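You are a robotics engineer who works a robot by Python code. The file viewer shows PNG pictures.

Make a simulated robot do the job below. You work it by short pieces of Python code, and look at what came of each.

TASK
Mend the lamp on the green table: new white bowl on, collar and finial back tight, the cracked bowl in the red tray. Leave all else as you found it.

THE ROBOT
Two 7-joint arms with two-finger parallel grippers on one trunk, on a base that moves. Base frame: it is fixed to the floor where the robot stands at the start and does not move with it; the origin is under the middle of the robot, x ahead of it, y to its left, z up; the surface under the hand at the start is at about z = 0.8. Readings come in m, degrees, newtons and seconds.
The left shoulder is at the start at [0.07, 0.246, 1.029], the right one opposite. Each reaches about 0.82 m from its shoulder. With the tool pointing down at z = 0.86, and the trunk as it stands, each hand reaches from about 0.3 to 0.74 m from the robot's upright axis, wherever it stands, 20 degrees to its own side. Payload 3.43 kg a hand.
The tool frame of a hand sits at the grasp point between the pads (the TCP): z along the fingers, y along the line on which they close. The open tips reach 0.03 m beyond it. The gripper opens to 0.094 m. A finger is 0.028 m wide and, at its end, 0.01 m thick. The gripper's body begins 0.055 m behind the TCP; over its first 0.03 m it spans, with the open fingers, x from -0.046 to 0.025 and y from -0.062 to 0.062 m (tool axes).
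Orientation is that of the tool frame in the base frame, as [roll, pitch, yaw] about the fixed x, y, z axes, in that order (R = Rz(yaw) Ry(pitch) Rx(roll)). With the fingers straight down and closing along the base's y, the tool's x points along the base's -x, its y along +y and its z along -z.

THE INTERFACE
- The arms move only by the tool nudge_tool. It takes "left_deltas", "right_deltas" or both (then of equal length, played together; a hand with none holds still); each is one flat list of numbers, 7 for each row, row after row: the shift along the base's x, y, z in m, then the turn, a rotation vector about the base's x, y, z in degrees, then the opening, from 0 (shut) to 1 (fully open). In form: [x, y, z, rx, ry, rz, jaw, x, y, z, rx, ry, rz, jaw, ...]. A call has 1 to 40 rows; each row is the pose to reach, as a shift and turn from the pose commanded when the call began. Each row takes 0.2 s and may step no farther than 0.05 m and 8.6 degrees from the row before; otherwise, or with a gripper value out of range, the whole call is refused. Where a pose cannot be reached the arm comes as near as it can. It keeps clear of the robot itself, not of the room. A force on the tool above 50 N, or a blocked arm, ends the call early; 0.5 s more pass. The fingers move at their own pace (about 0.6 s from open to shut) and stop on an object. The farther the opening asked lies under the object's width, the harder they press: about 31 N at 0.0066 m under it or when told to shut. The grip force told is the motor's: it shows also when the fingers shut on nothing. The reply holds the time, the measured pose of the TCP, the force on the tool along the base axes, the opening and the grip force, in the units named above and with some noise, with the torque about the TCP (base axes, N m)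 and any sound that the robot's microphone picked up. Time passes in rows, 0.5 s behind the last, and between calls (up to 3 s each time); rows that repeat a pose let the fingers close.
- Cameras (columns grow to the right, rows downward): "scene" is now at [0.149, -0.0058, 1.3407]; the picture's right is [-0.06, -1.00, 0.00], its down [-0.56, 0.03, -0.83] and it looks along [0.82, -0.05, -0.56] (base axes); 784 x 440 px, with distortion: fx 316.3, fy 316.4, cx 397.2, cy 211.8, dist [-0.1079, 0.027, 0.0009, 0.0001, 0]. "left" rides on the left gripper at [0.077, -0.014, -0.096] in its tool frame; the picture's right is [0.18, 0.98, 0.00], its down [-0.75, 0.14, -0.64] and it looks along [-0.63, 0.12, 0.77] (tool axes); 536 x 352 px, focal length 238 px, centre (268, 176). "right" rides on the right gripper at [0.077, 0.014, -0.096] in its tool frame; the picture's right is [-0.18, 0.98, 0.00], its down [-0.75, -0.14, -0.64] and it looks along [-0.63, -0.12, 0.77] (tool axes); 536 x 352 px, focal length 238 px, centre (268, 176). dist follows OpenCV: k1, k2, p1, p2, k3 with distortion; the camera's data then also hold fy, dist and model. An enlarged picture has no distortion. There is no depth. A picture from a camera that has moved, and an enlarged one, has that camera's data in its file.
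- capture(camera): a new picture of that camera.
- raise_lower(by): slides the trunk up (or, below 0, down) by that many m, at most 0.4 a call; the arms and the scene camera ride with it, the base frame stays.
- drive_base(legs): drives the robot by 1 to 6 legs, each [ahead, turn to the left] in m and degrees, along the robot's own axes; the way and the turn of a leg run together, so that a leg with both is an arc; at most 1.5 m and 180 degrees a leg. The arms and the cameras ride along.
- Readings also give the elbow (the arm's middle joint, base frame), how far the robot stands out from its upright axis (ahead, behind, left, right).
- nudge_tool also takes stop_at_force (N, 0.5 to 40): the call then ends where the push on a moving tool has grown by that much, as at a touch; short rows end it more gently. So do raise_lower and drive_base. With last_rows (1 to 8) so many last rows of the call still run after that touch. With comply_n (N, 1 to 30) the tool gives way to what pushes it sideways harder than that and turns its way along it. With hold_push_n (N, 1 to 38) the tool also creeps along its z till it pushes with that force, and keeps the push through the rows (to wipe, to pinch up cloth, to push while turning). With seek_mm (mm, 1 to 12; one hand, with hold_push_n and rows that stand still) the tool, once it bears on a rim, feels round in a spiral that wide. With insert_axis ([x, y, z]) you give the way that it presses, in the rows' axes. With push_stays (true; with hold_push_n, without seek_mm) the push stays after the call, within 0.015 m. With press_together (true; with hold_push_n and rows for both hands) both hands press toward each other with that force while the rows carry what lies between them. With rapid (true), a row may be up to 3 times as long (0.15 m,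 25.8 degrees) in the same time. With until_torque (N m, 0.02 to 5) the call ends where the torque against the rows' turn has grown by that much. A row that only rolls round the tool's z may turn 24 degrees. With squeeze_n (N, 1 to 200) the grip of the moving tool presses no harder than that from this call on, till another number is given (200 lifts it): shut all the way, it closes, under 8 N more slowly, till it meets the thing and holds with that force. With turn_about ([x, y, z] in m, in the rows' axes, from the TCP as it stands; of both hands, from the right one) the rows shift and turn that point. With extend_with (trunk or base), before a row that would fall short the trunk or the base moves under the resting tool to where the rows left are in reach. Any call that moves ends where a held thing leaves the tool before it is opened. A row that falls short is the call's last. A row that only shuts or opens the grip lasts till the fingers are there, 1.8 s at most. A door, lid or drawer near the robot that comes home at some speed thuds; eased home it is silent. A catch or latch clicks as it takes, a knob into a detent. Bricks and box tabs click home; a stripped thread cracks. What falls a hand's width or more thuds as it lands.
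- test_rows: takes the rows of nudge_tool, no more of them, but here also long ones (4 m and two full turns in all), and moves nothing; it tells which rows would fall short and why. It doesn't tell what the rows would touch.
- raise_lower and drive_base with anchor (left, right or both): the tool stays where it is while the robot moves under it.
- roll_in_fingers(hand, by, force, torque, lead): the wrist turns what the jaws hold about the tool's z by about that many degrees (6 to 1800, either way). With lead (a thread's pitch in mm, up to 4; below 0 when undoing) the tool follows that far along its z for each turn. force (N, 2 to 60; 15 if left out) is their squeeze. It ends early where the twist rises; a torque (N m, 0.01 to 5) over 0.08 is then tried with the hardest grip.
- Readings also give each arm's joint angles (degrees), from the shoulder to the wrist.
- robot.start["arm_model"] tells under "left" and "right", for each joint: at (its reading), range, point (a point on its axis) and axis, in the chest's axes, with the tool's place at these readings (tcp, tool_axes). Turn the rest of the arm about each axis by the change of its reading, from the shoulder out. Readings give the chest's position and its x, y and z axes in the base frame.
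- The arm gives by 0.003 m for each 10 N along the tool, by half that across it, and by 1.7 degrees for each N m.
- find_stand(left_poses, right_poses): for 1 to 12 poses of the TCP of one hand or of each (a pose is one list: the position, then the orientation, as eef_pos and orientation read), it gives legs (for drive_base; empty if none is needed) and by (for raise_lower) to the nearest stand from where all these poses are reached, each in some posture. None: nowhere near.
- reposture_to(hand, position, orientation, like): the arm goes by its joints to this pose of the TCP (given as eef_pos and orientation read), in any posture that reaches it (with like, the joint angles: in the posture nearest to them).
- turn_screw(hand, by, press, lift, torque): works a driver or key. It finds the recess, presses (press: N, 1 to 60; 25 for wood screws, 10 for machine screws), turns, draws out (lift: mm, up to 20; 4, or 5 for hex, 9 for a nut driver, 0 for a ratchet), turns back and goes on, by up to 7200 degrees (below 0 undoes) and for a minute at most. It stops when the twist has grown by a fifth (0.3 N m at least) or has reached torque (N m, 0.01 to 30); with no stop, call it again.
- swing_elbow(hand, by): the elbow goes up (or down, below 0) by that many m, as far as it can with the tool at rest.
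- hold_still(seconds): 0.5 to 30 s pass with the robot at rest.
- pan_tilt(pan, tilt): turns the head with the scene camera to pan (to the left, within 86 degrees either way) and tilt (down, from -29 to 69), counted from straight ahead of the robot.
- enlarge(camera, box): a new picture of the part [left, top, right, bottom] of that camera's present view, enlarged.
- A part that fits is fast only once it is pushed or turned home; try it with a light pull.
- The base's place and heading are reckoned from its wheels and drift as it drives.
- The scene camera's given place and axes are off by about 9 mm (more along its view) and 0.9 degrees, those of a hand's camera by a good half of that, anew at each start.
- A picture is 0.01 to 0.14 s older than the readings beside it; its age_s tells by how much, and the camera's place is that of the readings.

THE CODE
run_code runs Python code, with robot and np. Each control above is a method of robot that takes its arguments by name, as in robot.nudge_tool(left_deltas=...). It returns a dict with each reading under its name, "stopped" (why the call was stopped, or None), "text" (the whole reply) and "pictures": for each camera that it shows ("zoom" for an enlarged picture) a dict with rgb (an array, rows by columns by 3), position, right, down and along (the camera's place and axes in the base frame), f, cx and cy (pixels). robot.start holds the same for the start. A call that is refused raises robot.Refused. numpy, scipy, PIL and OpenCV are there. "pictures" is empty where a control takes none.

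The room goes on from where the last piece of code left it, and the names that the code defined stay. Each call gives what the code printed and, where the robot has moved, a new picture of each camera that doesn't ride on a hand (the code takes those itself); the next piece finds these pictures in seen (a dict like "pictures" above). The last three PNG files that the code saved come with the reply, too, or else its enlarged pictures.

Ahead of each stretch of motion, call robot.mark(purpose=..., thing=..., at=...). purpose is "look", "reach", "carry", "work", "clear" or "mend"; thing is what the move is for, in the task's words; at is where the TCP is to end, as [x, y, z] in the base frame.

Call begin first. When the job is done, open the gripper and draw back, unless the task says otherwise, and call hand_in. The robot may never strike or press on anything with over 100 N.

Request:
begin()

```text
The code runs in /workdir/runs/start0.
time_s: 0.0
left_eef_pos: [0.5553, 0.1721, 1.0068]
left_orientation: [179.9, 0.0, 180.0]
left_contact_force: [0.5, 0.5, -0.6]
left_wrist_torque: [-0.02, 0.01, 0.04]
left_gripper_width: 0.0938
left_finger_force: 0.2
left_joint angles: [150.9, 2.0, 14.4, 79.4, 16.2, -86.6, 39.6]
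left_elbow: [0.2367, 0.2475, 1.2693]
right_eef_pos: [0.3829, -0.1819, 1.091]
right_orientation: [179.9, 0.0, -179.8]
right_contact_force: [-0.3, 0.5, 0.2]
right_wrist_torque: [0.01, 0.01, 0.0]
right_gripper_width: 0.0941
right_finger_force: 0.0
right_joint angles: [169.6, 37.6, 42.2, 110.1, 0.2, -108.2, 79.7]
right_elbow: [0.1335, -0.4065, 1.2637]
trunk travel left (down, up): [-0.609, 0.231]
robot x, y, heading: [-0.0005, -0.0023, 0.2]
stands out: [0.615, 0.272, 0.309, 0.486]
chest position: [-0.0002, 0.0001, 1.0282]
chest axes: [[1.0, 0.0, -0.0001], [0.0, 1.0, 0.0001], [0.0001, -0.0001, 1.0]]
head pan, tilt: [-3.4, 34.3]
at 0 s; pictures: scene
```

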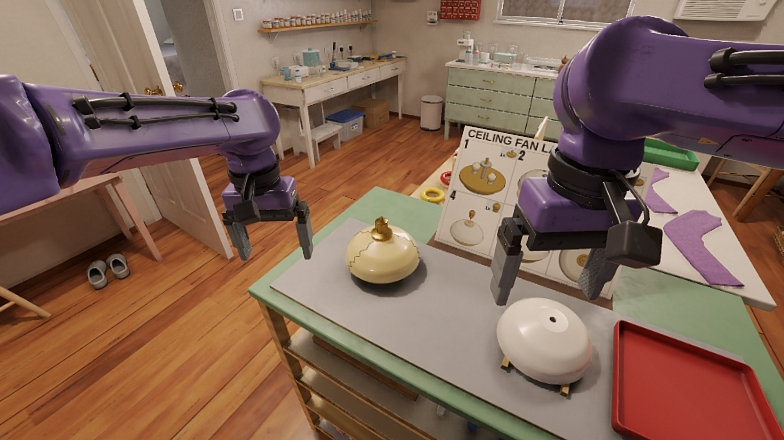

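```python
from PIL import Image
import json
def save(p,name):
    Image.fromarray(np.asarray(p['rgb']).astype(np.uint8)).save(name)
print({k:v for k,v in robot.start.items() if k not in('pictures',)})
s=robot.start['pictures']['scene']
print({k:v for k,v in s.items() if k!='rgb'})
z1=robot.enlarge(camera='scene',box=[330,200,440,300]); 
print(z1.keys())
p=z1['pictures']['zoom']; print({k:v for k,v in p.items() if k!='rgb'}, p['rgb'].shape)
save(p,'a.png')
z2=robot.enlarge(camera='scene',box=[420,110,640,310]); save(z2['pictures']['zoom'],'b.png')
z3=robot.enlarge(camera='scene',box=[480,285,610,410]); save(z3['pictures']['zoom'],'c.png')
```

```text
{'stopped': None, 'text': 'time_s: 0.0\nleft_eef_pos: [0.5553, 0.1721, 1.0068]\nleft_orientation: [179.9, 0.0, 180.0]\nleft_contact_force: [0.5, 0.5, -0.6]\nleft_wrist_torque: [-0.02, 0.01, 0.04]\nleft_gripper_width: 0.0938\nleft_finger_force: 0.2\nleft_joint angles: [150.9, 2.0, 14.4, 79.4, 16.2, -86.6, 39.6]\nleft_elbow: [0.2367, 0.2475, 1.2693]\nright_eef_pos: [0.3829, -0.1819, 1.091]\nright_orientation: [179.9, 0.0, -179.8]\nright_contact_force: [-0.3, 0.5, 0.2]\nright_wrist_torque: [0.01, 0.01, 0.0]\nright_gripper_width: 0.0941\nright_finger_force: 0.0\nright_joint angles: [169.6, 37.6, 42.2, 110.1, 0.2, -108.2, 79.7]\nright_elbow: [0.1335, -0.4065, 1.2637]\ntrunk travel left (down, up): [-0.609, 0.231]\nrobot x, y, heading: [-0.0005, -0.0023, 0.2]\nstands out: [0.615, 0.272, 0.309, 0.486]\nchest position: [-0.0002, 0.0001, 1.0282]\nchest axes: [[1.0, 0.0, -0.0001], [0.0, 1.0, 0.0001], [0.0001, -0.0001, 1.0]]\nhead pan, tilt: [-3.4, 34.3]', 'time_s': 0.0, 'left_eef_pos': [0.5553, 0.1721, 1.0068], 'left_orientation': [179.9, 0.0, 180.0], 'left_contact_force': [0.5, 0.5, -0.6], 'left_wrist_torque': [-0.02, 0.01, 0.04], 'left_gripper_width':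 0.0938, 'left_finger_force': 0.2, 'left_joint angles': [150.9, 2.0, 14.4, 79.4, 16.2, -86.6, 39.6], 'left_elbow': [0.2367, 0.2475, 1.2693], 'right_eef_pos': [0.3829, -0.1819, 1.091], 'right_orientation': [179.9, 0.0, -179.8], 'right_contact_force': [-0.3, 0.5, 0.2], 'right_wrist_torque': [0.01, 0.01, 0.0], 'right_gripper_width': 0.0941, 'right_finger_force': 0.0, 'right_joint angles': [169.6, 37.6, 42.2, 110.1, 0.2, -108.2, 79.7], 'right_elbow': [0.1335, -0.4065, 1.2637], 'trunk travel left (down, up)': [-0.609, 0.231], 'robot x, y, heading': [-0.0005, -0.0023, 0.2], 'stands out': [0.615, 0.272, 0.309, 0.486], 'chest position': [-0.0002, 0.0001, 1.0282], 'chest axes': [[1.0, 0.0, -0.0001], [0.0, 1.0, 0.0001], [0.0001, -0.0001, 1.0]], 'head pan, tilt': [-3.4, 34.3], 'arm_model': {'left': {'at': [150.93, 1.96, 14.37, 79.43, 16.21, -86.55, 39.61], 'range': [[-66.0, 170.0], [-23.0, 147.0], [-147.0, 147.0], [2.0, 144.0], [-164.0, 164.0], [-164.0, 164.0], [-172.0, 172.0]], 'point': [[0.0699, 0.1771, 0.0001], [0.0699, 0.2463, 0.0001], [0.112, 0.2493, 0.0759], [0.2357, 0.2489, 0.2393], [0.3443, 0.2258, 0.2357], [0.5548, 0.1718, 0.1686], [0.5548, 0.1718, 0.1136]], 'axis': [[0.0, -1.0, 0.0001], [-0.8741, 0.0, 0.4858], [-0.4855, -0.0342, -0.8735], [0.2008, 0.9682, -0.1496], [-0.9255, 0.2375, 0.295], [-0.5522, -0.6671, 0.5001], [-0.0003, 0.0001, 1.0]], 'slides': [False, False, False, False, False, False, False], 'tcp': [0.5548, 0.1718, -0.0214], 'tool_axes': [[-1.0, -0.0001, -0.0003], [-0.0001, 1.0, -0.0001], [0.0003, -0.0001, -1.0]]}, 'right': {'at': [169.6, 37.6, 42.18, 110.1, 0.15, -108.15, 79.7], 'range': [[-66.0, 170.0], [-23.0, 147.0], [-147.0, 147.0], [2.0, 144.0], [-164.0, 164.0], [-164.0, 164.0], [-172.0, 172.0]], 'point': [[0.0699, -0.177, 0.0001], [0.0699, -0.2462, 0.0001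], [0.0823, -0.2992, 0.0678], [0.1351, -0.4071, 0.2337], [0.2227, -0.3428, 0.2566], [0.383, -0.1814, 0.2532], [0.383, -0.1814, 0.1982]], 'axis': [[0.0, -1.0, 0.0001], [0.9836, 0.0, -0.1804], [0.1429, -0.6101, 0.7793], [-0.5789, 0.5872, 0.5658], [0.7048, 0.7093, -0.015], [0.8528, -0.1528, -0.4994], [0.0011, 0.001, -1.0]], 'slides': [False, False, False, False, False, False, False], 'tcp': [0.3832, -0.1812, 0.0632], 'tool_axes': [[-1.0, -0.0018, -0.0011], [-0.0018, 1.0, 0.001], [0.0011, 0.001, -1.0]]}}}
{'position': array([ 0.149 , -0.0058,  1.3407]), 'right': array([-0.0586, -0.9983,  0.    ]), 'down': array([-0.5631,  0.0331, -0.8257]), 'along': array([ 0.8243, -0.0484, -0.564 ]), 'f': 316.3, 'cx': 397.2, 'cy': 211.8, 'fy': 316.4, 'dist': array([-1.079e-01,  2.700e-02,  9.000e-04,  1.000e-04,  0.000e+00]), 'model': 'radial', 'age_s': 0.104}
dict_keys(['stopped', 'text', '4.39 times; it has an f, cx and cy of its own', 'pictures'])
{'position': array([ 0.149 , -0.0058,  1.3407]), 'right': array([-0.0586, -0.9983,  0.    ]), 'down': array([-0.5631,  0.0331, -0.8257]), 'along': array([ 0.8243, -0.0484, -0.564 ]), 'f': 1387.7, 'cx': 446.4, 'cy': 51.8, 'age_s': 0.104} (443, 784, 3)
at 0 s; pictures: a.png, b.png, c.png
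```

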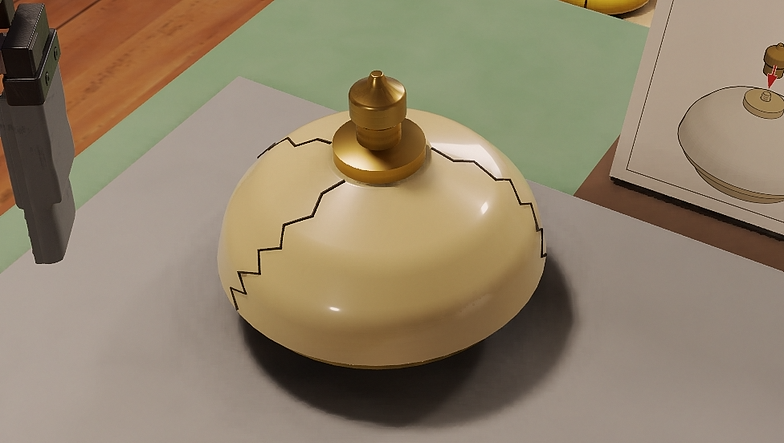

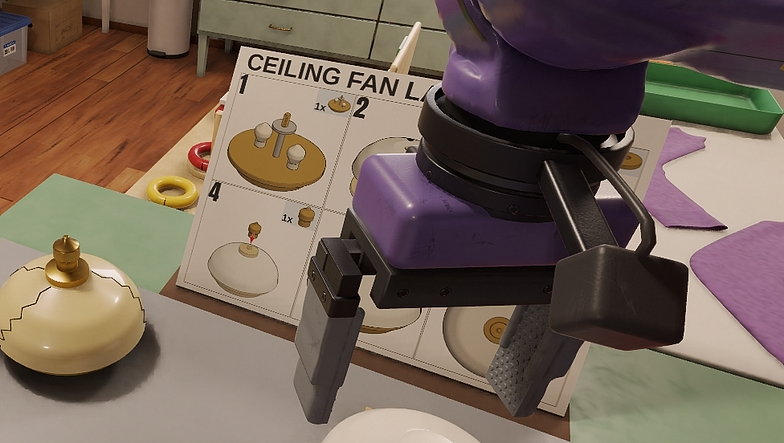

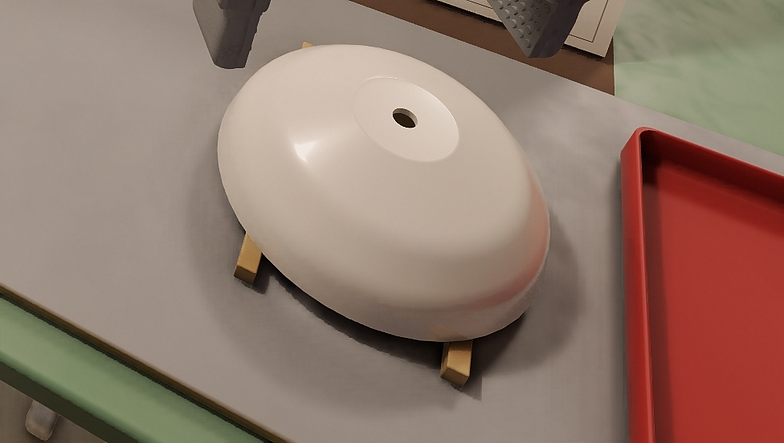

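```python
L0=robot.capture(camera='left')['pictures']['left']; R0=robot.capture(camera='right')['pictures']['right']
S0=robot.capture(camera='scene')['pictures']['scene']
for p in (L0,R0): print({k:v for k,v in p.items() if k!='rgb'})
def up(p,name,k=2):
    im=Image.fromarray(np.asarray(p['rgb']).astype(np.uint8)); im.resize((im.width*k,im.height*k),Image.LANCZOS).save(name)
up(L0,'a.png');up(R0,'b.png');up(S0,'c.png')
```

```text
{'position': array([0.4774, 0.1593, 1.1027]), 'right': array([-1.838e-01,  9.830e-01,  2.000e-04]), 'down': array([0.7535, 0.1407, 0.6423]), 'along': array([ 0.6313,  0.1182, -0.7665]), 'f': 237.5, 'cx': 268.0, 'cy': 176.0, 'age_s': 0.094}
{'position': array([ 0.3074, -0.1683,  1.1869]), 'right': array([1.806e-01, 9.835e-01, 6.000e-04]), 'down': array([ 0.7534, -0.1388,  0.6428]), 'along': array([ 0.6323, -0.1156, -0.7661]), 'f': 237.5, 'cx': 268.0, 'cy': 176.0, 'age_s': 0.116}
at 0 s; pictures: a.png, b.png, c.png
```

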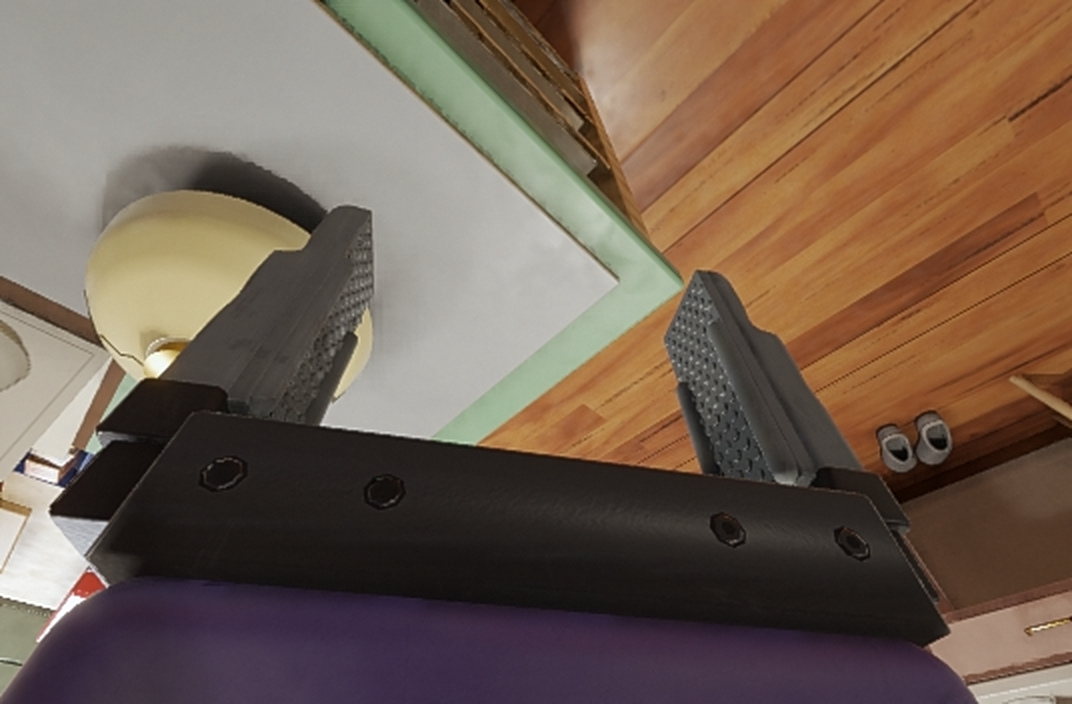

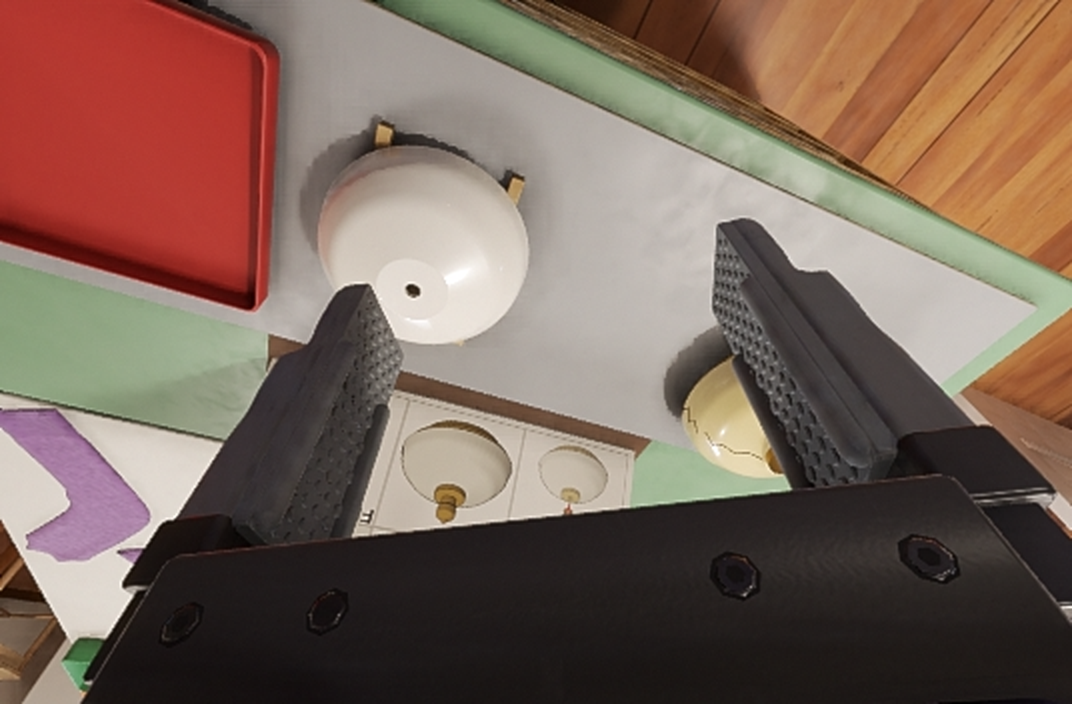

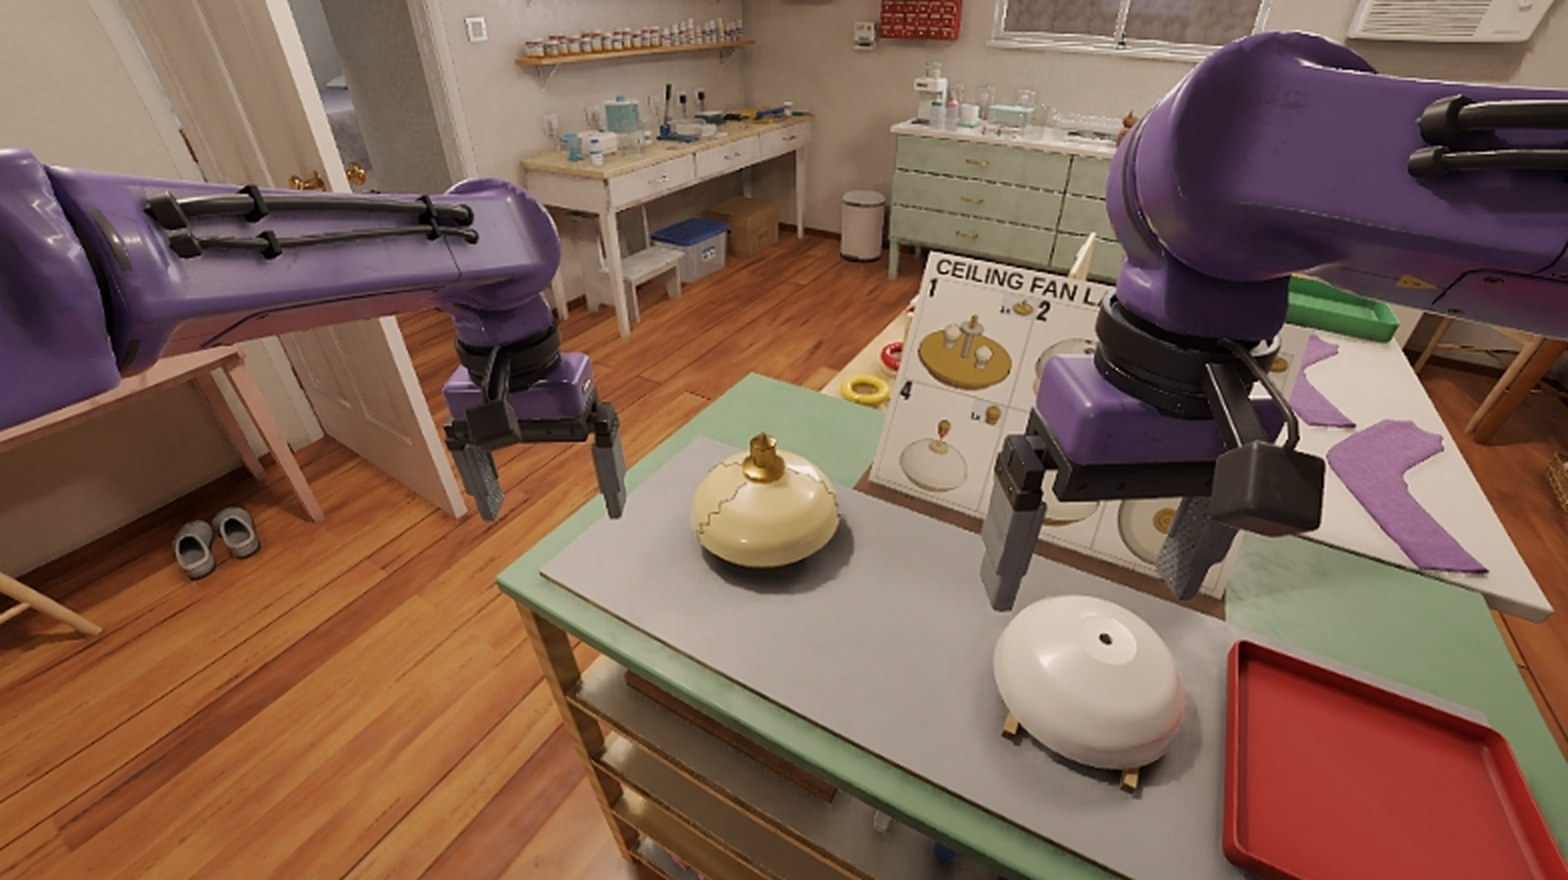

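```python
import cv2
from scipy.spatial.transform import Rotation as Rot
from scipy.optimize import least_squares
def Rc(p): return np.array([p['right'],p['down'],p['along']],float)
def Kd(p):
    K=np.array([[p['f'],0,p['cx']],[0,p.get('fy',p['f']),p['cy']],[0,0,1.]]); d=np.array(p.get('dist',np.zeros(5)),float); return K,d
def ray(p,u,v):
    K,d=Kd(p)
    n=cv2.undistortPointsIter(np.array([[[u,v]]],float),K,d,None,None,(cv2.TERM_CRITERIA_COUNT|cv2.TERM_CRITERIA_EPS,50,1e-9))[0,0]
    r=Rc(p).T@np.array([n[0],n[1],1]); return np.array(p['position'],float), r/np.linalg.norm(r)
def proj(p,X):
    K,d=Kd(p); X=np.atleast_2d(X).astype(float)
    Xc=(X-np.array(p['position']))@Rc(p).T
    uv,_=cv2.projectPoints(Xc,np.zeros(3),np.zeros(3),K,d); return uv[:,0]
def onz(p,u,v,z):
    o,r=ray(p,u,v); return o+r*(z-o[2])/r[2]
def tri(*obs):
    A=np.zeros((3,3));b=np.zeros(3);rs=[]
    for p,u,v in obs:
        o,r=ray(p,u,v);M=np.eye(3)-np.outer(r,r);A+=M;b+=M@o;rs.append((o,M))
    X=np.linalg.solve(A,b); return X,[float(np.linalg.norm(M@(X-o))) for o,M in rs]
def zoom(cam,box,name=None):
    p=robot.enlarge(camera=cam,box=[int(x) for x in box])['pictures']['zoom']
    if name: save(p,name)
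    return p
np.set_printoptions(precision=4,suppress=True)
Z1=z1['pictures']['zoom'];Z2=z2['pictures']['zoom'];Z3=z3['pictures']['zoom']
print('white hole',tri((Z3,405,118),(R0,413/2,290/2)))
print('mat corner',tri((S0,541/2,572/2),(R0,1035/2,305/2),(L0,619/2,280/2)))
print('table corner',tri((S0,498/2,577/2),(L0,683/2,280/2)))
print('stick ends',tri((Z3,244,268),(R0,517/2,176/2)),tri((Z3,456,374),(R0,385/2,125/2)))
ZR=zoom('right',[140,50,290,185],'a.png')
ZL=zoom('left',[30,70,200,210],'b.png')
ZF=zoom('scene',[358,208,406,248],'c.png')
```

```text
white hole (array([ 0.4744, -0.2962,  0.8836]), [0.006763344316218306, 0.006763344316218244])
mat corner (array([0.6398, 0.248 , 0.8163]), [9.127553148893807e-05, 0.0014495683023650814, 0.001539217442514918])
table corner (array([0.6243, 0.2882, 0.8268]), [0.0007406864224091107, 0.000740686422409153])
stick ends (array([ 0.4325, -0.2087,  0.8138]), [0.0038579477345384566, 0.0038579477345385364]) (array([ 0.3833, -0.3058,  0.7902]), [0.005123701379348181, 0.005123701379348311])
at 0 s; pictures: a.png, b.png, c.png
```

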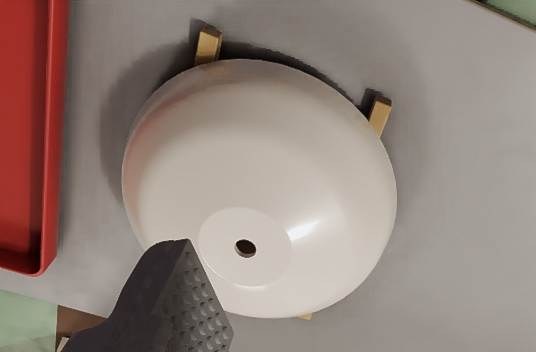

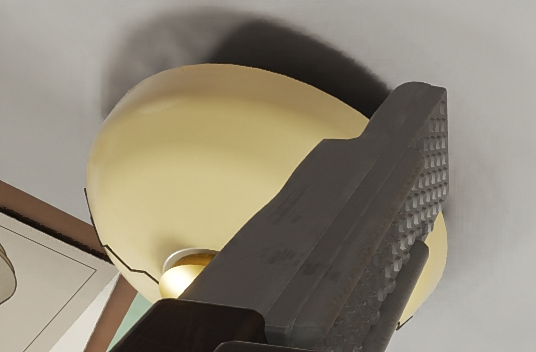

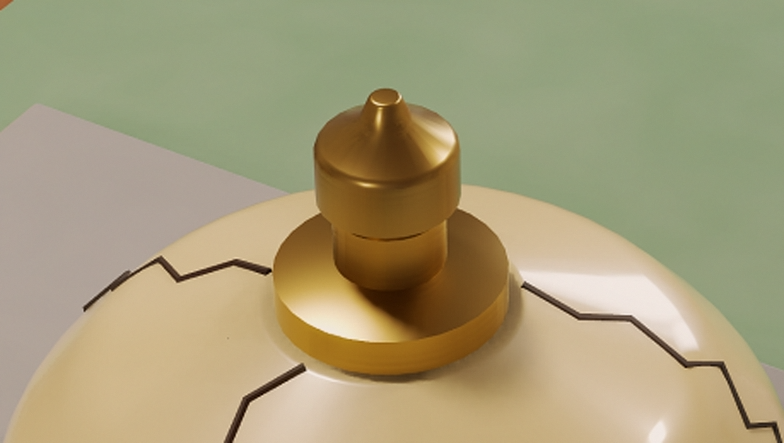

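```python
for n,(u,v) in dict(tc=(498,577),te=(1085,879),tfl=(752,374),tfr=(1485,595),mat_nl=(541,572),mat_fl=(702,436),mat_fr=(1485,713),mat_n=(1128,879),tray_fl=(1238,642),tray_fr=(1500,735),tray_nl=(1226,845),sheetL=(856,489),sheetR=(1224,618)).items():
    print(n,onz(S0,u/2,v/2,0.80))
for n,(u,v) in dict(mat_nl=(1035,305),e1=(495,0),e2=(1072,280),m1=(370,0),tray_fl=(262,305),tray_nl=(277,42),sheetL=(645,451),sheetR=(268,334)).items():
    print('R',n,onz(R0,u/2,v/2,0.80))
for n,(u,v) in dict(mat_nl=(619,280),tc=(683,280),e=(408,0)).items():
    print('L',n,onz(L0,u/2,v/2,0.80))
for z in (0.88,0.9,0.92,0.94):
    c=onz(ZF,391,270,z); d=(c-ZF['position'])@ZF['along']
    print(z,c,'collar dia',237*d/ZF['f'],'finial',147*d/ZF['f'],115*d/ZF['f'])
for z in (0.82,0.84,0.86):
    c=onz(Z1,383,262,z); d=(c-Z1['position'])@Z1['along']
    print(z,c,'bowl dia',330*d/Z1['f'])
```

```text
tc [0.6491 0.3044 0.8   ]
te [ 0.3109 -0.2378  0.8   ]
tfl [1.094  0.0115 0.8   ]
tfr [ 0.5381 -0.8397  0.8   ]
mat_nl [0.6552 0.2558 0.8   ]
mat_fl [0.9149 0.0859 0.8   ]
mat_fr [ 0.405  -0.6918  0.8   ]
mat_n [ 0.3073 -0.2712  0.8   ]
tray_fl [ 0.507  -0.4933  0.8   ]
tray_fr [ 0.3842 -0.684   0.8   ]
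tray_nl [ 0.322  -0.3626  0.8   ]
sheetL [ 0.7819 -0.1243  0.8   ]
sheetR [ 0.5383 -0.4968  0.8   ]
R mat_nl [0.6562 0.2663 0.8   ]
R e1 [ 0.3256 -0.1987  0.8   ]
R e2 [0.6311 0.2869 0.8   ]
R m1 [ 0.3108 -0.2793  0.8   ]
R tray_fl [ 0.5188 -0.4802  0.8   ]
R tray_nl [ 0.3211 -0.3514  0.8   ]
R sheetL [ 0.816  -0.1186  0.8   ]
R sheetR [ 0.5529 -0.4938  0.8   ]
L mat_nl [0.6473 0.2534 0.8   ]
L tc [0.6387 0.2999 0.8   ]
L e [0.5072 0.0982 0.8   ]
0.88 [ 0.7385 -0.0042  0.88  ] collar dia 0.05045388531876615 finial 0.03129418203315875 0.024481843087165008
0.9 [ 0.7129 -0.0043  0.9   ] collar dia 0.04826357121766928 finial 0.029935632780579677 0.02341903244739226
0.92 [ 0.6873 -0.0043  0.92  ] collar dia 0.046073257116572425 finial 0.028577083528000615 0.02235622180761953
0.94 [ 0.6617 -0.0044  0.94  ] collar dia 0.04388294301547558 finial 0.02721853427542156 0.021293411167846797
0.82 [ 0.7095 -0.0041  0.82  ] bowl dia 0.1796788811201394
0.84 [ 0.6879 -0.0042  0.84  ] bowl dia 0.17277744531756062
0.86 [ 0.6664 -0.0042  0.86  ] bowl dia 0.16587600951498177
at 0 s; pictures: none, as the robot has not moved
```

```python
robot.mark(purpose='look',thing='red tray and the green table edge',at=[0.3829,-0.1819,1.091])
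r=robot.pan_tilt(pan=-30,tilt=62)
print(r['text'])
S1=r['pictures']['scene']; print({k:v for k,v in S1.items() if k!='rgb'})
up(S1,'a.png')
```

```text
time_s: 1.3
left_eef_pos: [0.5553, 0.1721, 1.0068]
left_orientation: [179.9, 0.0, 180.0]
left_contact_force: [0.1, -0.3, -0.7]
left_wrist_torque: [-0.02, -0.01, 0.01]
left_gripper_width: 0.0938
left_finger_force: 0.0
left_joint angles: [150.9, 2.0, 14.4, 79.4, 16.2, -86.6, 39.6]
left_elbow: [0.2367, 0.2475, 1.2693]
right_eef_pos: [0.3829, -0.1819, 1.091]
right_orientation: [179.9, -0.1, -179.8]
right_contact_force: [-0.1, -0.6, -0.9]
right_wrist_torque: [0.03, 0.0, 0.03]
right_gripper_width: 0.0941
right_finger_force: 0.0
right_joint angles: [169.6, 37.6, 42.2, 110.1, 0.2, -108.2, 79.7]
right_elbow: [0.1335, -0.4065, 1.2637]
trunk travel left (down, up): [-0.609, 0.231]
robot x, y, heading: [-0.0005, -0.0023, 0.2]
stands out: [0.615, 0.272, 0.309, 0.486]
chest position: [-0.0002, 0.0001, 1.0282]
chest axes: [[1.0, 0.0, -0.0001], [0.0, 1.0, 0.0001], [0.0001, -0.0001, 1.0]]
head pan, tilt: [-30.1, 61.9]
Traceback (most recent call last):
  File "code5", line 5, in <module>
    S1=r['pictures']['scene']; print({k:v for k,v in S1.items() if k!='rgb'})
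       ~~~~~~~~~~~~~^^^^^^^^^
KeyError: 'scene'
at 1 s; pictures: scene
```

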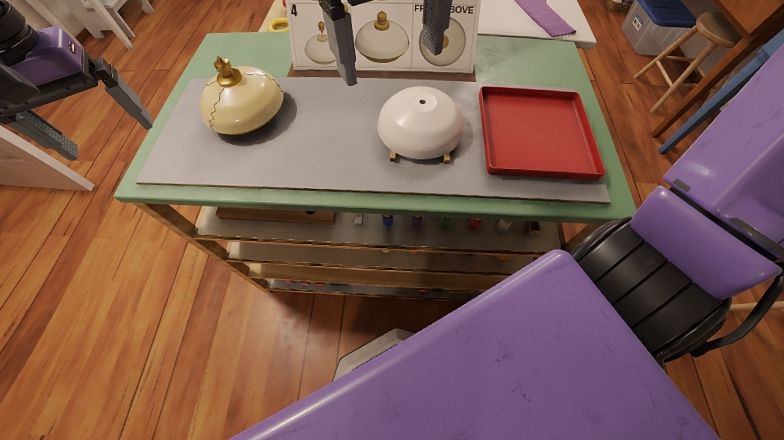

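```python
S1=seen['scene']; print({k:v for k,v in S1.items() if k!='rgb'})
Z4=zoom('scene',[180,45,300,145],'a.png')
Z5=zoom('scene',[365,78,475,170],'b.png')
Z6=zoom('scene',[465,75,620,190])
up(S1,'c.png')
```

```text
{'position': array([ 0.1111, -0.0353,  1.2991]), 'right': array([-0.5009, -0.8655,  0.    ]), 'down': array([-0.7637,  0.442 , -0.4705]), 'along': array([ 0.4073, -0.2357, -0.8824]), 'f': 316.3, 'cx': 397.2, 'cy': 211.8, 'fy': 316.4, 'dist': array([-0.1079,  0.027 ,  0.0009,  0.0001,  0.    ]), 'model': 'radial', 'age_s': 0.093}
at 1 s; pictures: a.png, b.png, c.png
```

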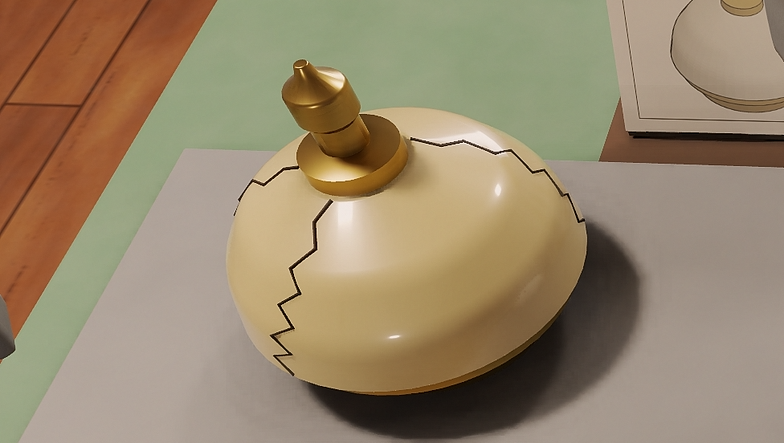

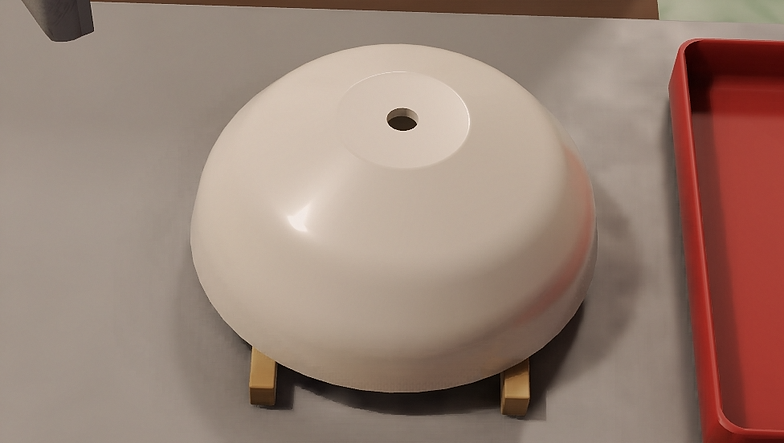

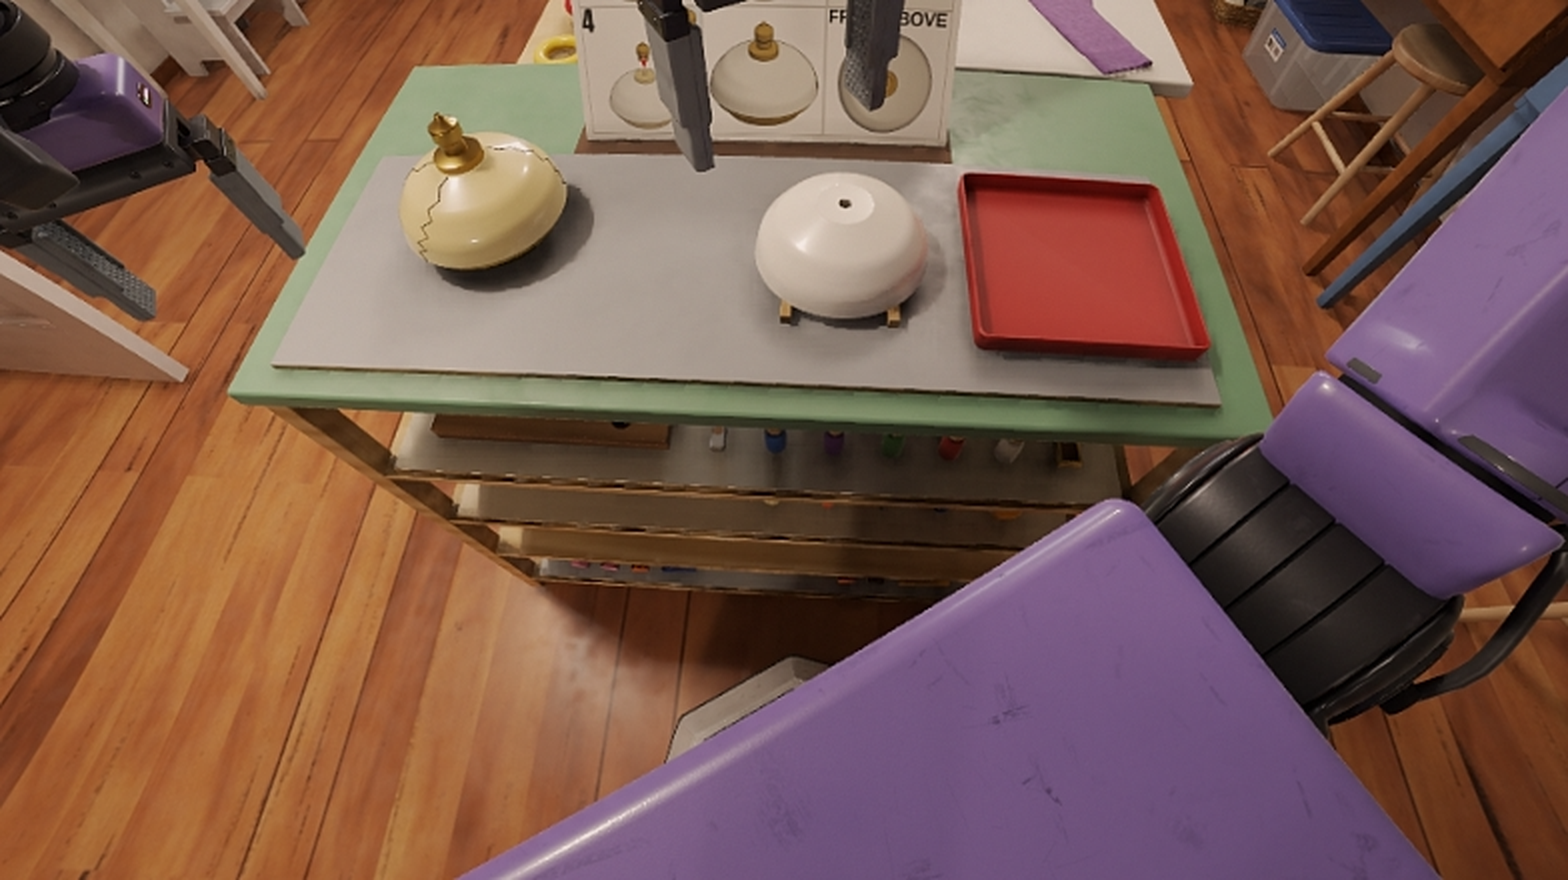

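```python
th=np.radians(-32.5); A_=np.array([np.cos(th),np.sin(th),0]); L_=np.array([-np.sin(th),np.cos(th),0])
def al(X): return np.array([X@A_,X@L_,X[2]])
for z in (0.1,0.2,0.3,0.4):
    print(z,[onz(S1,u/2,v/2,z)[:2] for u,v in [(666,760),(680,716),(793,656),(828,665)]])
for z in (0,0.05,0.1):
    print('shelf',z,[al(onz(S1,u/2,v/2,z)) for u,v in [(540,586),(930,602)]])
for n,(u,v,z) in dict(tc=(229,393,.8),tr=(1262,436,.8),mnl=(271,365,.8),mnr=(1220,404,.8),mfl=(382,156,.8),t1=(961,173,.825),t2=(1157,183,.825),t3=(1211,352,.825),t4=(975,341,.825),s1=(587,142,.8),s2=(947,146,.8)).items():
    X=onz(S1,u/2,v/2,z);print(n,X,al(X))
print(tri((Z4,301,64),(ZF,385,97)))
print(tri((Z5,402,119),(Z3,405,118)),tri((Z5,402,119),(ZR,245,248)))
```

```text
0.1 [array([0.2086, 0.1632]), array([0.2612, 0.1104]), array([ 0.2519, -0.1138]), array([ 0.2064, -0.1606])]
0.2 [array([0.2005, 0.1467]), array([0.2487, 0.0983]), array([ 0.2401, -0.1072]), array([ 0.1984, -0.1501])]
0.3 [array([0.1924, 0.1301]), array([0.2362, 0.0861]), array([ 0.2284, -0.1007]), array([ 0.1905, -0.1397])]
0.4 [array([0.1842, 0.1136]), array([0.2237, 0.074 ]), array([ 0.2166, -0.0941]), array([ 0.1825, -0.1292])]
shelf 0 [array([0.3981, 0.5746, 0.    ]), array([ 0.4036, -0.2353,  0.    ])]
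shelf 0.05 [array([0.3871, 0.5537, 0.05  ]), array([ 0.3924, -0.2251,  0.05  ])]
shelf 0.1 [array([0.3761, 0.5327, 0.1   ]), array([ 0.3812, -0.2149,  0.1   ])]
tc [0.6547 0.3023 0.8   ] [0.3897 0.6067 0.8   ]
tr [ 0.111  -0.5413  0.8   ] [ 0.3845 -0.3969  0.8   ]
mnl [0.6664 0.2573 0.8   ] [0.4238 0.575  0.8   ]
mnr [ 0.1565 -0.5312  0.8   ] [ 0.4174 -0.3639  0.8   ]
mfl [0.9311 0.0887 0.8   ] [0.7376 0.5751 0.8   ]
t1 [ 0.5105 -0.4804  0.825 ] [ 0.6887 -0.1309  0.825 ]
t2 [ 0.392 -0.674  0.825] [ 0.6927 -0.3578  0.825 ]
t3 [ 0.1985 -0.5437  0.825 ] [ 0.4595 -0.3519  0.825 ]
t4 [ 0.3212 -0.3496  0.825 ] [ 0.4588 -0.1223  0.825 ]
s1 [ 0.8076 -0.1446  0.8   ] [0.7588 0.312  0.8   ]
s2 [ 0.5787 -0.5193  0.8   ] [ 0.7671 -0.1271  0.8   ]
(array([ 0.6634, -0.0063,  0.979 ]), [0.002062845618483644, 0.0020628456184835276])
(array([ 0.4268, -0.2627,  0.9429]), [0.002092897583368513, 0.0020928975833684116]) (array([ 0.4724, -0.2928,  0.8951]), [0.0038729966331817046, 0.003872996633181944])
at 1 s; pictures: none, as the robot has not moved
```

```python
st=r
def pose(h,s=None):
    s=s or st
    return np.array(s[h+'_eef_pos'],float), Rot.from_euler('xyz',s[h+'_orientation'],degrees=True)
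def brief(r):
    global st; st=r
    print('t',r['time_s'],'stopped:',r['stopped'])
    for h in('left','right'):
        print(' ',h,r[h+'_eef_pos'],r[h+'_orientation'],'F',r[h+'_contact_force'],'T',r[h+'_wrist_torque'],'w',r[h+'_gripper_width'],'gf',r[h+'_finger_force'])
    known=('time_s','left_eef','right_eef','left_ori','right_ori','left_contact_force:','right_contact_force:','left_wrist','right_wrist','left_gripper_w','right_gripper_w','left_finger_f','right_finger_f','left_joint','right_joint','left_elbow','right_elbow','trunk travel','robot x','stands out','chest','head pan')
    for ln in r['text'].split('\n'):
        if not ln.startswith(known): print('  >',ln)
jaw={'left':1.0,'right':1.0}
def path_rows(h,wps,n=None,vmax=0.04,wmax=7.5,start=None,blend=0.0):
    # wps: list of (pos,Rot or None,jaw or None); smooth time law along the polyline, corners rounded by blend (m)
    p0,R0_=start or pose(h); P=[p0];Q=[R0_];J=[jaw[h]]
    for p,q,j in wps:
        P.append(np.array(p,float) if p is not None else P[-1]);Q.append(q if q is not None else Q[-1]);J.append(j if j is not None else J[-1])
    seg=[max(np.linalg.norm(P[i+1]-P[i])/vmax,np.degrees((Q[i+1]*Q[i].inv()).magnitude())/wmax,1e-3) for i in range(len(P)-1)]
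    S=np.r_[0,np.cumsum(seg)]
    if n is None: n=max(2,int(np.ceil(S[-1]*1.35))+1)
    def at(s):
        s=min(max(s,0),S[-1]); i=min(np.searchsorted(S,s,side='right')-1,len(seg)-1); f=(s-S[i])/seg[i]
        return P[i]+f*(P[i+1]-P[i]), Rot.from_rotvec(f*(Q[i+1]*Q[i].inv()).as_rotvec())*Q[i], J[i]+f*(J[i+1]-J[i])
    def law(t,a=0.25):
        v=1/(1-a)
        return v*t*t/(2*a) if t<a else (1-v*(1-t)**2/(2*a) if t>1-a else v*(t-a/2))
    rows=[]
    for k in range(1,n+1):
        s=S[-1]*law(k/n); p,q,j=at(s)
        b=min(blend/vmax,s,S[-1]-s)
        if b>0: p=np.mean([at(s+x)[0] for x in np.linspace(-b,b,9)],axis=0)
        rows.append(list(p-p0)+list(np.degrees((q*R0_.inv()).as_rotvec()))+[float(np.clip(j,0,1))])
    return np.array(rows)
def flat(rows): return [float(x) for x in np.asarray(rows).ravel()]
def go(left=None,right=None,n=None,test=False,vmax=0.04,wmax=7.5,blend=0.0,**kw):
    W={h:w for h,w in(('left',left),('right',right)) if w is not None}
    if n is None: n=max(len(path_rows(h,w,vmax=vmax,wmax=wmax)) for h,w in W.items())
    rows={h:path_rows(h,w,n=n,vmax=vmax,wmax=wmax,blend=blend) for h,w in W.items()}
    a={h+'_deltas':flat(x) for h,x in rows.items()}
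    if test:
        t=robot.test_rows(**a); print(n,t['text']); return t
    r=robot.nudge_tool(**a,**kw)
    for h in W: jaw[h]=float(rows[h][-1][6])
    brief(r); return r
robot.mark(purpose='reach',thing='finial of the lamp',at=[0.66,0.015,1.07])
r=go(left=[([0.47,0.32,1.07],None,None)])
print(list(r['pictures']))
r=robot.drive_base(legs=[[0.095,0],[0,-32.5]]); brief(r); print(r['robot x, y, heading'],r['chest position'],r['chest axes'])
r=robot.pan_tilt(pan=15,tilt=40); brief(r)
```

```text
t 3.4 stopped: None
  left [0.4696, 0.32, 1.072] [179.8, 0.1, 180.0] F [0.9, 0.1, 0.4] T [-0.01, 0.01, -0.01] w 0.0938 gf 0.0
  right [0.3834, -0.1823, 1.0911] [179.9, 0.0, -179.8] F [0.7, -0.4, -0.3] T [0.0, 0.01, 0.01] w 0.0941 gf 0.1
  > left joints allow a turn about the tool's z of: [280.0, -120.0]
[]
t 6.7 stopped: None
  left [0.663, 0.0134, 1.0711] [-179.9, 0.0, 146.9] F [-0.4, -0.2, 0.4] T [0.01, -0.02, 0.0] w 0.0938 gf 0.0
  right [0.3166, -0.3605, 1.0905] [179.9, 0.1, 147.0] F [0.3, 0.2, -0.4] T [-0.02, 0.0, 0.0] w 0.0941 gf 0.0
[0.0963, 0.0003, -33.1] [0.0949, 0.0012, 1.029] [[0.8374, -0.5466, 0.0], [0.5466, 0.8374, -0.0002], [0.0001, 0.0002, 1.0]]
t 8.2 stopped: None
  left [0.663, 0.013, 1.0711] [-179.9, 0.0, 146.9] F [0.2, -0.1, -0.9] T [0.02, 0.02, 0.0] w 0.0938 gf 0.1
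  right [0.3165, -0.3608, 1.0904] [179.9, 0.0, 147.0] F [-0.2, -0.2, 1.6] T [0.02, 0.02, -0.05] w 0.0941 gf 0.1
at 8 s; pictures: scene
```

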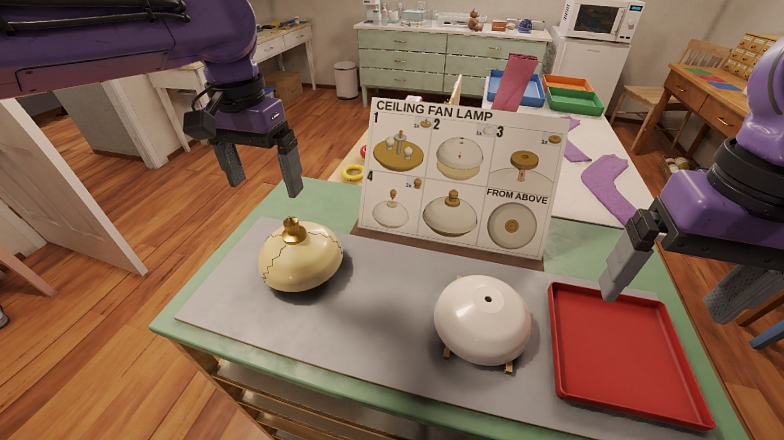

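```python
S2=seen['scene']; print({k:v for k,v in S2.items() if k!='rgb'})
zoom('scene',[360,95,570,195],'a.png')
zoom('scene',[355,165,560,262],'b.png')
L1=robot.capture(camera='left')['pictures']['left']; up(L1,'c.png')
R1=robot.capture(camera='right')['pictures']['right']
```

```text
{'position': array([ 0.2275, -0.0567,  1.3315]), 'right': array([-0.3138, -0.9495,  0.    ]), 'down': array([-0.6115,  0.2021, -0.765 ]), 'along': array([ 0.7263, -0.24  , -0.6441]), 'f': 316.3, 'cx': 397.2, 'cy': 211.8, 'fy': 316.4, 'dist': array([-0.1079,  0.027 ,  0.0009,  0.0001,  0.    ]), 'model': 'radial', 'age_s': 0.111}
at 8 s; pictures: a.png, b.png, c.png
```

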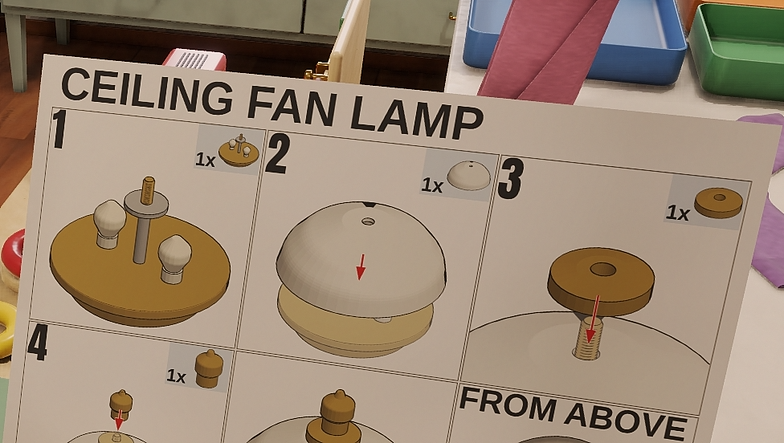

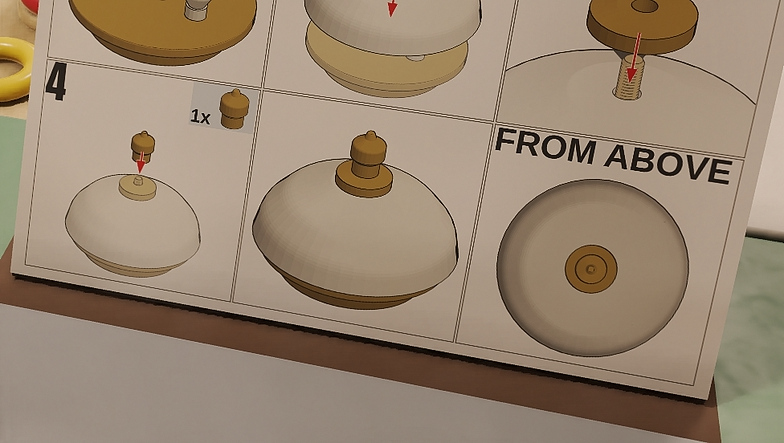

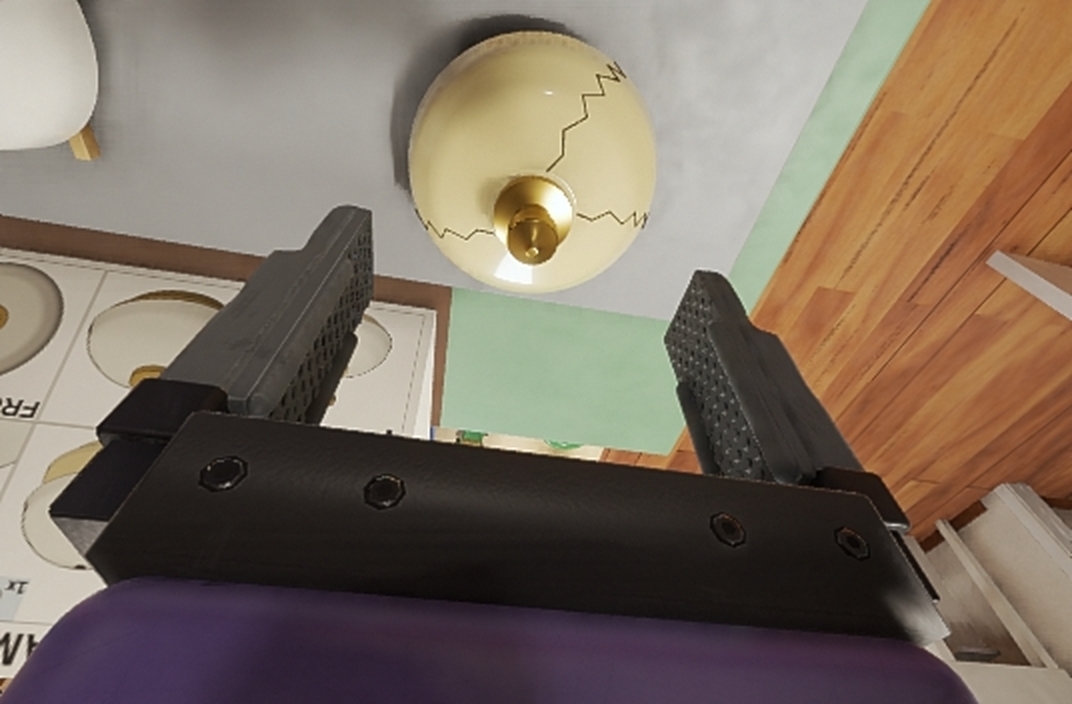

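```python
ZF2=zoom('scene',[266,208,320,250],'a.png')
ZL1=zoom('left',[222,78,312,138],'b.png')
ZB2=zoom('scene',[245,208,355,298],'c.png')
ZW2=zoom('scene',[420,268,545,380])
ZLB1=zoom('left',[180,5,350,155])
for p in (ZF2,ZL1): print({k:v for k,v in p.items() if k!='rgb'},p['rgb'].shape)
```

```text
{'position': array([ 0.2275, -0.0567,  1.3315]), 'right': array([-0.3138, -0.9495,  0.    ]), 'down': array([-0.6115,  0.2021, -0.765 ]), 'along': array([ 0.7263, -0.24  , -0.6441]), 'f': 3275.8, 'cx': 1487.0, 'cy': 40.1, 'age_s': 0.111} (443, 784, 3)
{'position': array([0.5925, 0.0433, 1.1673]), 'right': array([ 0.3836,  0.9235, -0.0003]), 'down': array([ 0.7077, -0.2936,  0.6427]), 'along': array([ 0.5935, -0.2468, -0.7661]), 'f': 1393.1, 'cx': 273.9, 'cy': 574.9, 'age_s': 0.101} (352, 536, 3)
at 8 s; pictures: a.png, b.png, c.png
```

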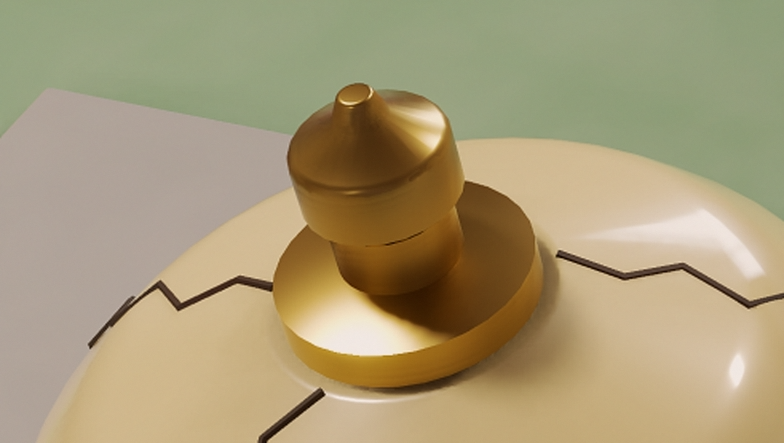

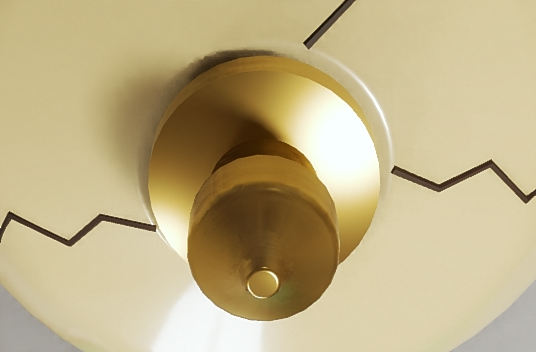

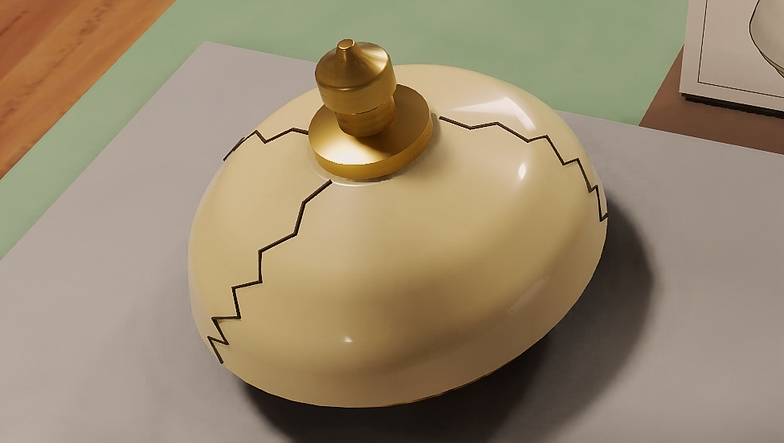

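```python
print('tip',tri((ZF2,353,95),(ZL1,263,283.5)))
print('c1',tri((ZF2,323,392),(ZL1,306,46)))
print('c2',tri((ZF2,558,255),(ZL1,156,228)))
print('c2b',tri((ZF2,625,276),(ZL1,101,218)),tri((ZF2,683,267),(ZL1,71,243)),tri((ZF2,749,304),(ZL1,10,215)))
print('c3b',tri((ZF2,240,279),(ZL1,440,188)),tri((ZF2,179,306),(ZL1,492,163)))
up(ZLB1,'a.png')
FL=zoom('left',[130,90,400,230]); up(FL,'b.png')
up(R1,'c.png')
```

```text
tip (array([ 0.6968, -0.003 ,  0.9567]), [0.0014168757163506788, 0.0014168757163507788])
c1 (array([0.6788, 0.0134, 0.9067]), [0.000508559445925546, 0.0005085594459254947])
c2 (array([ 0.7022, -0.0294,  0.9052]), [0.0014927612482239297, 0.0014927612482239657])
c2b (array([ 0.6981, -0.0404,  0.9001]), [0.0015856222002153919, 0.0015856222002152674]) (array([ 0.7031, -0.0509,  0.8944]), [0.0017894902160084587, 0.0017894902160085486]) (array([ 0.6942, -0.0614,  0.8896]), [0.0017414196191540324, 0.0017414196191540227])
c3b (array([0.7162, 0.0272, 0.9042]), [0.000825563084169165, 0.0008255630841692]) (array([0.7166, 0.0386, 0.9006]), [0.0004385958256324532, 0.00043859582563235514])
at 8 s; pictures: a.png, b.png, c.png
```

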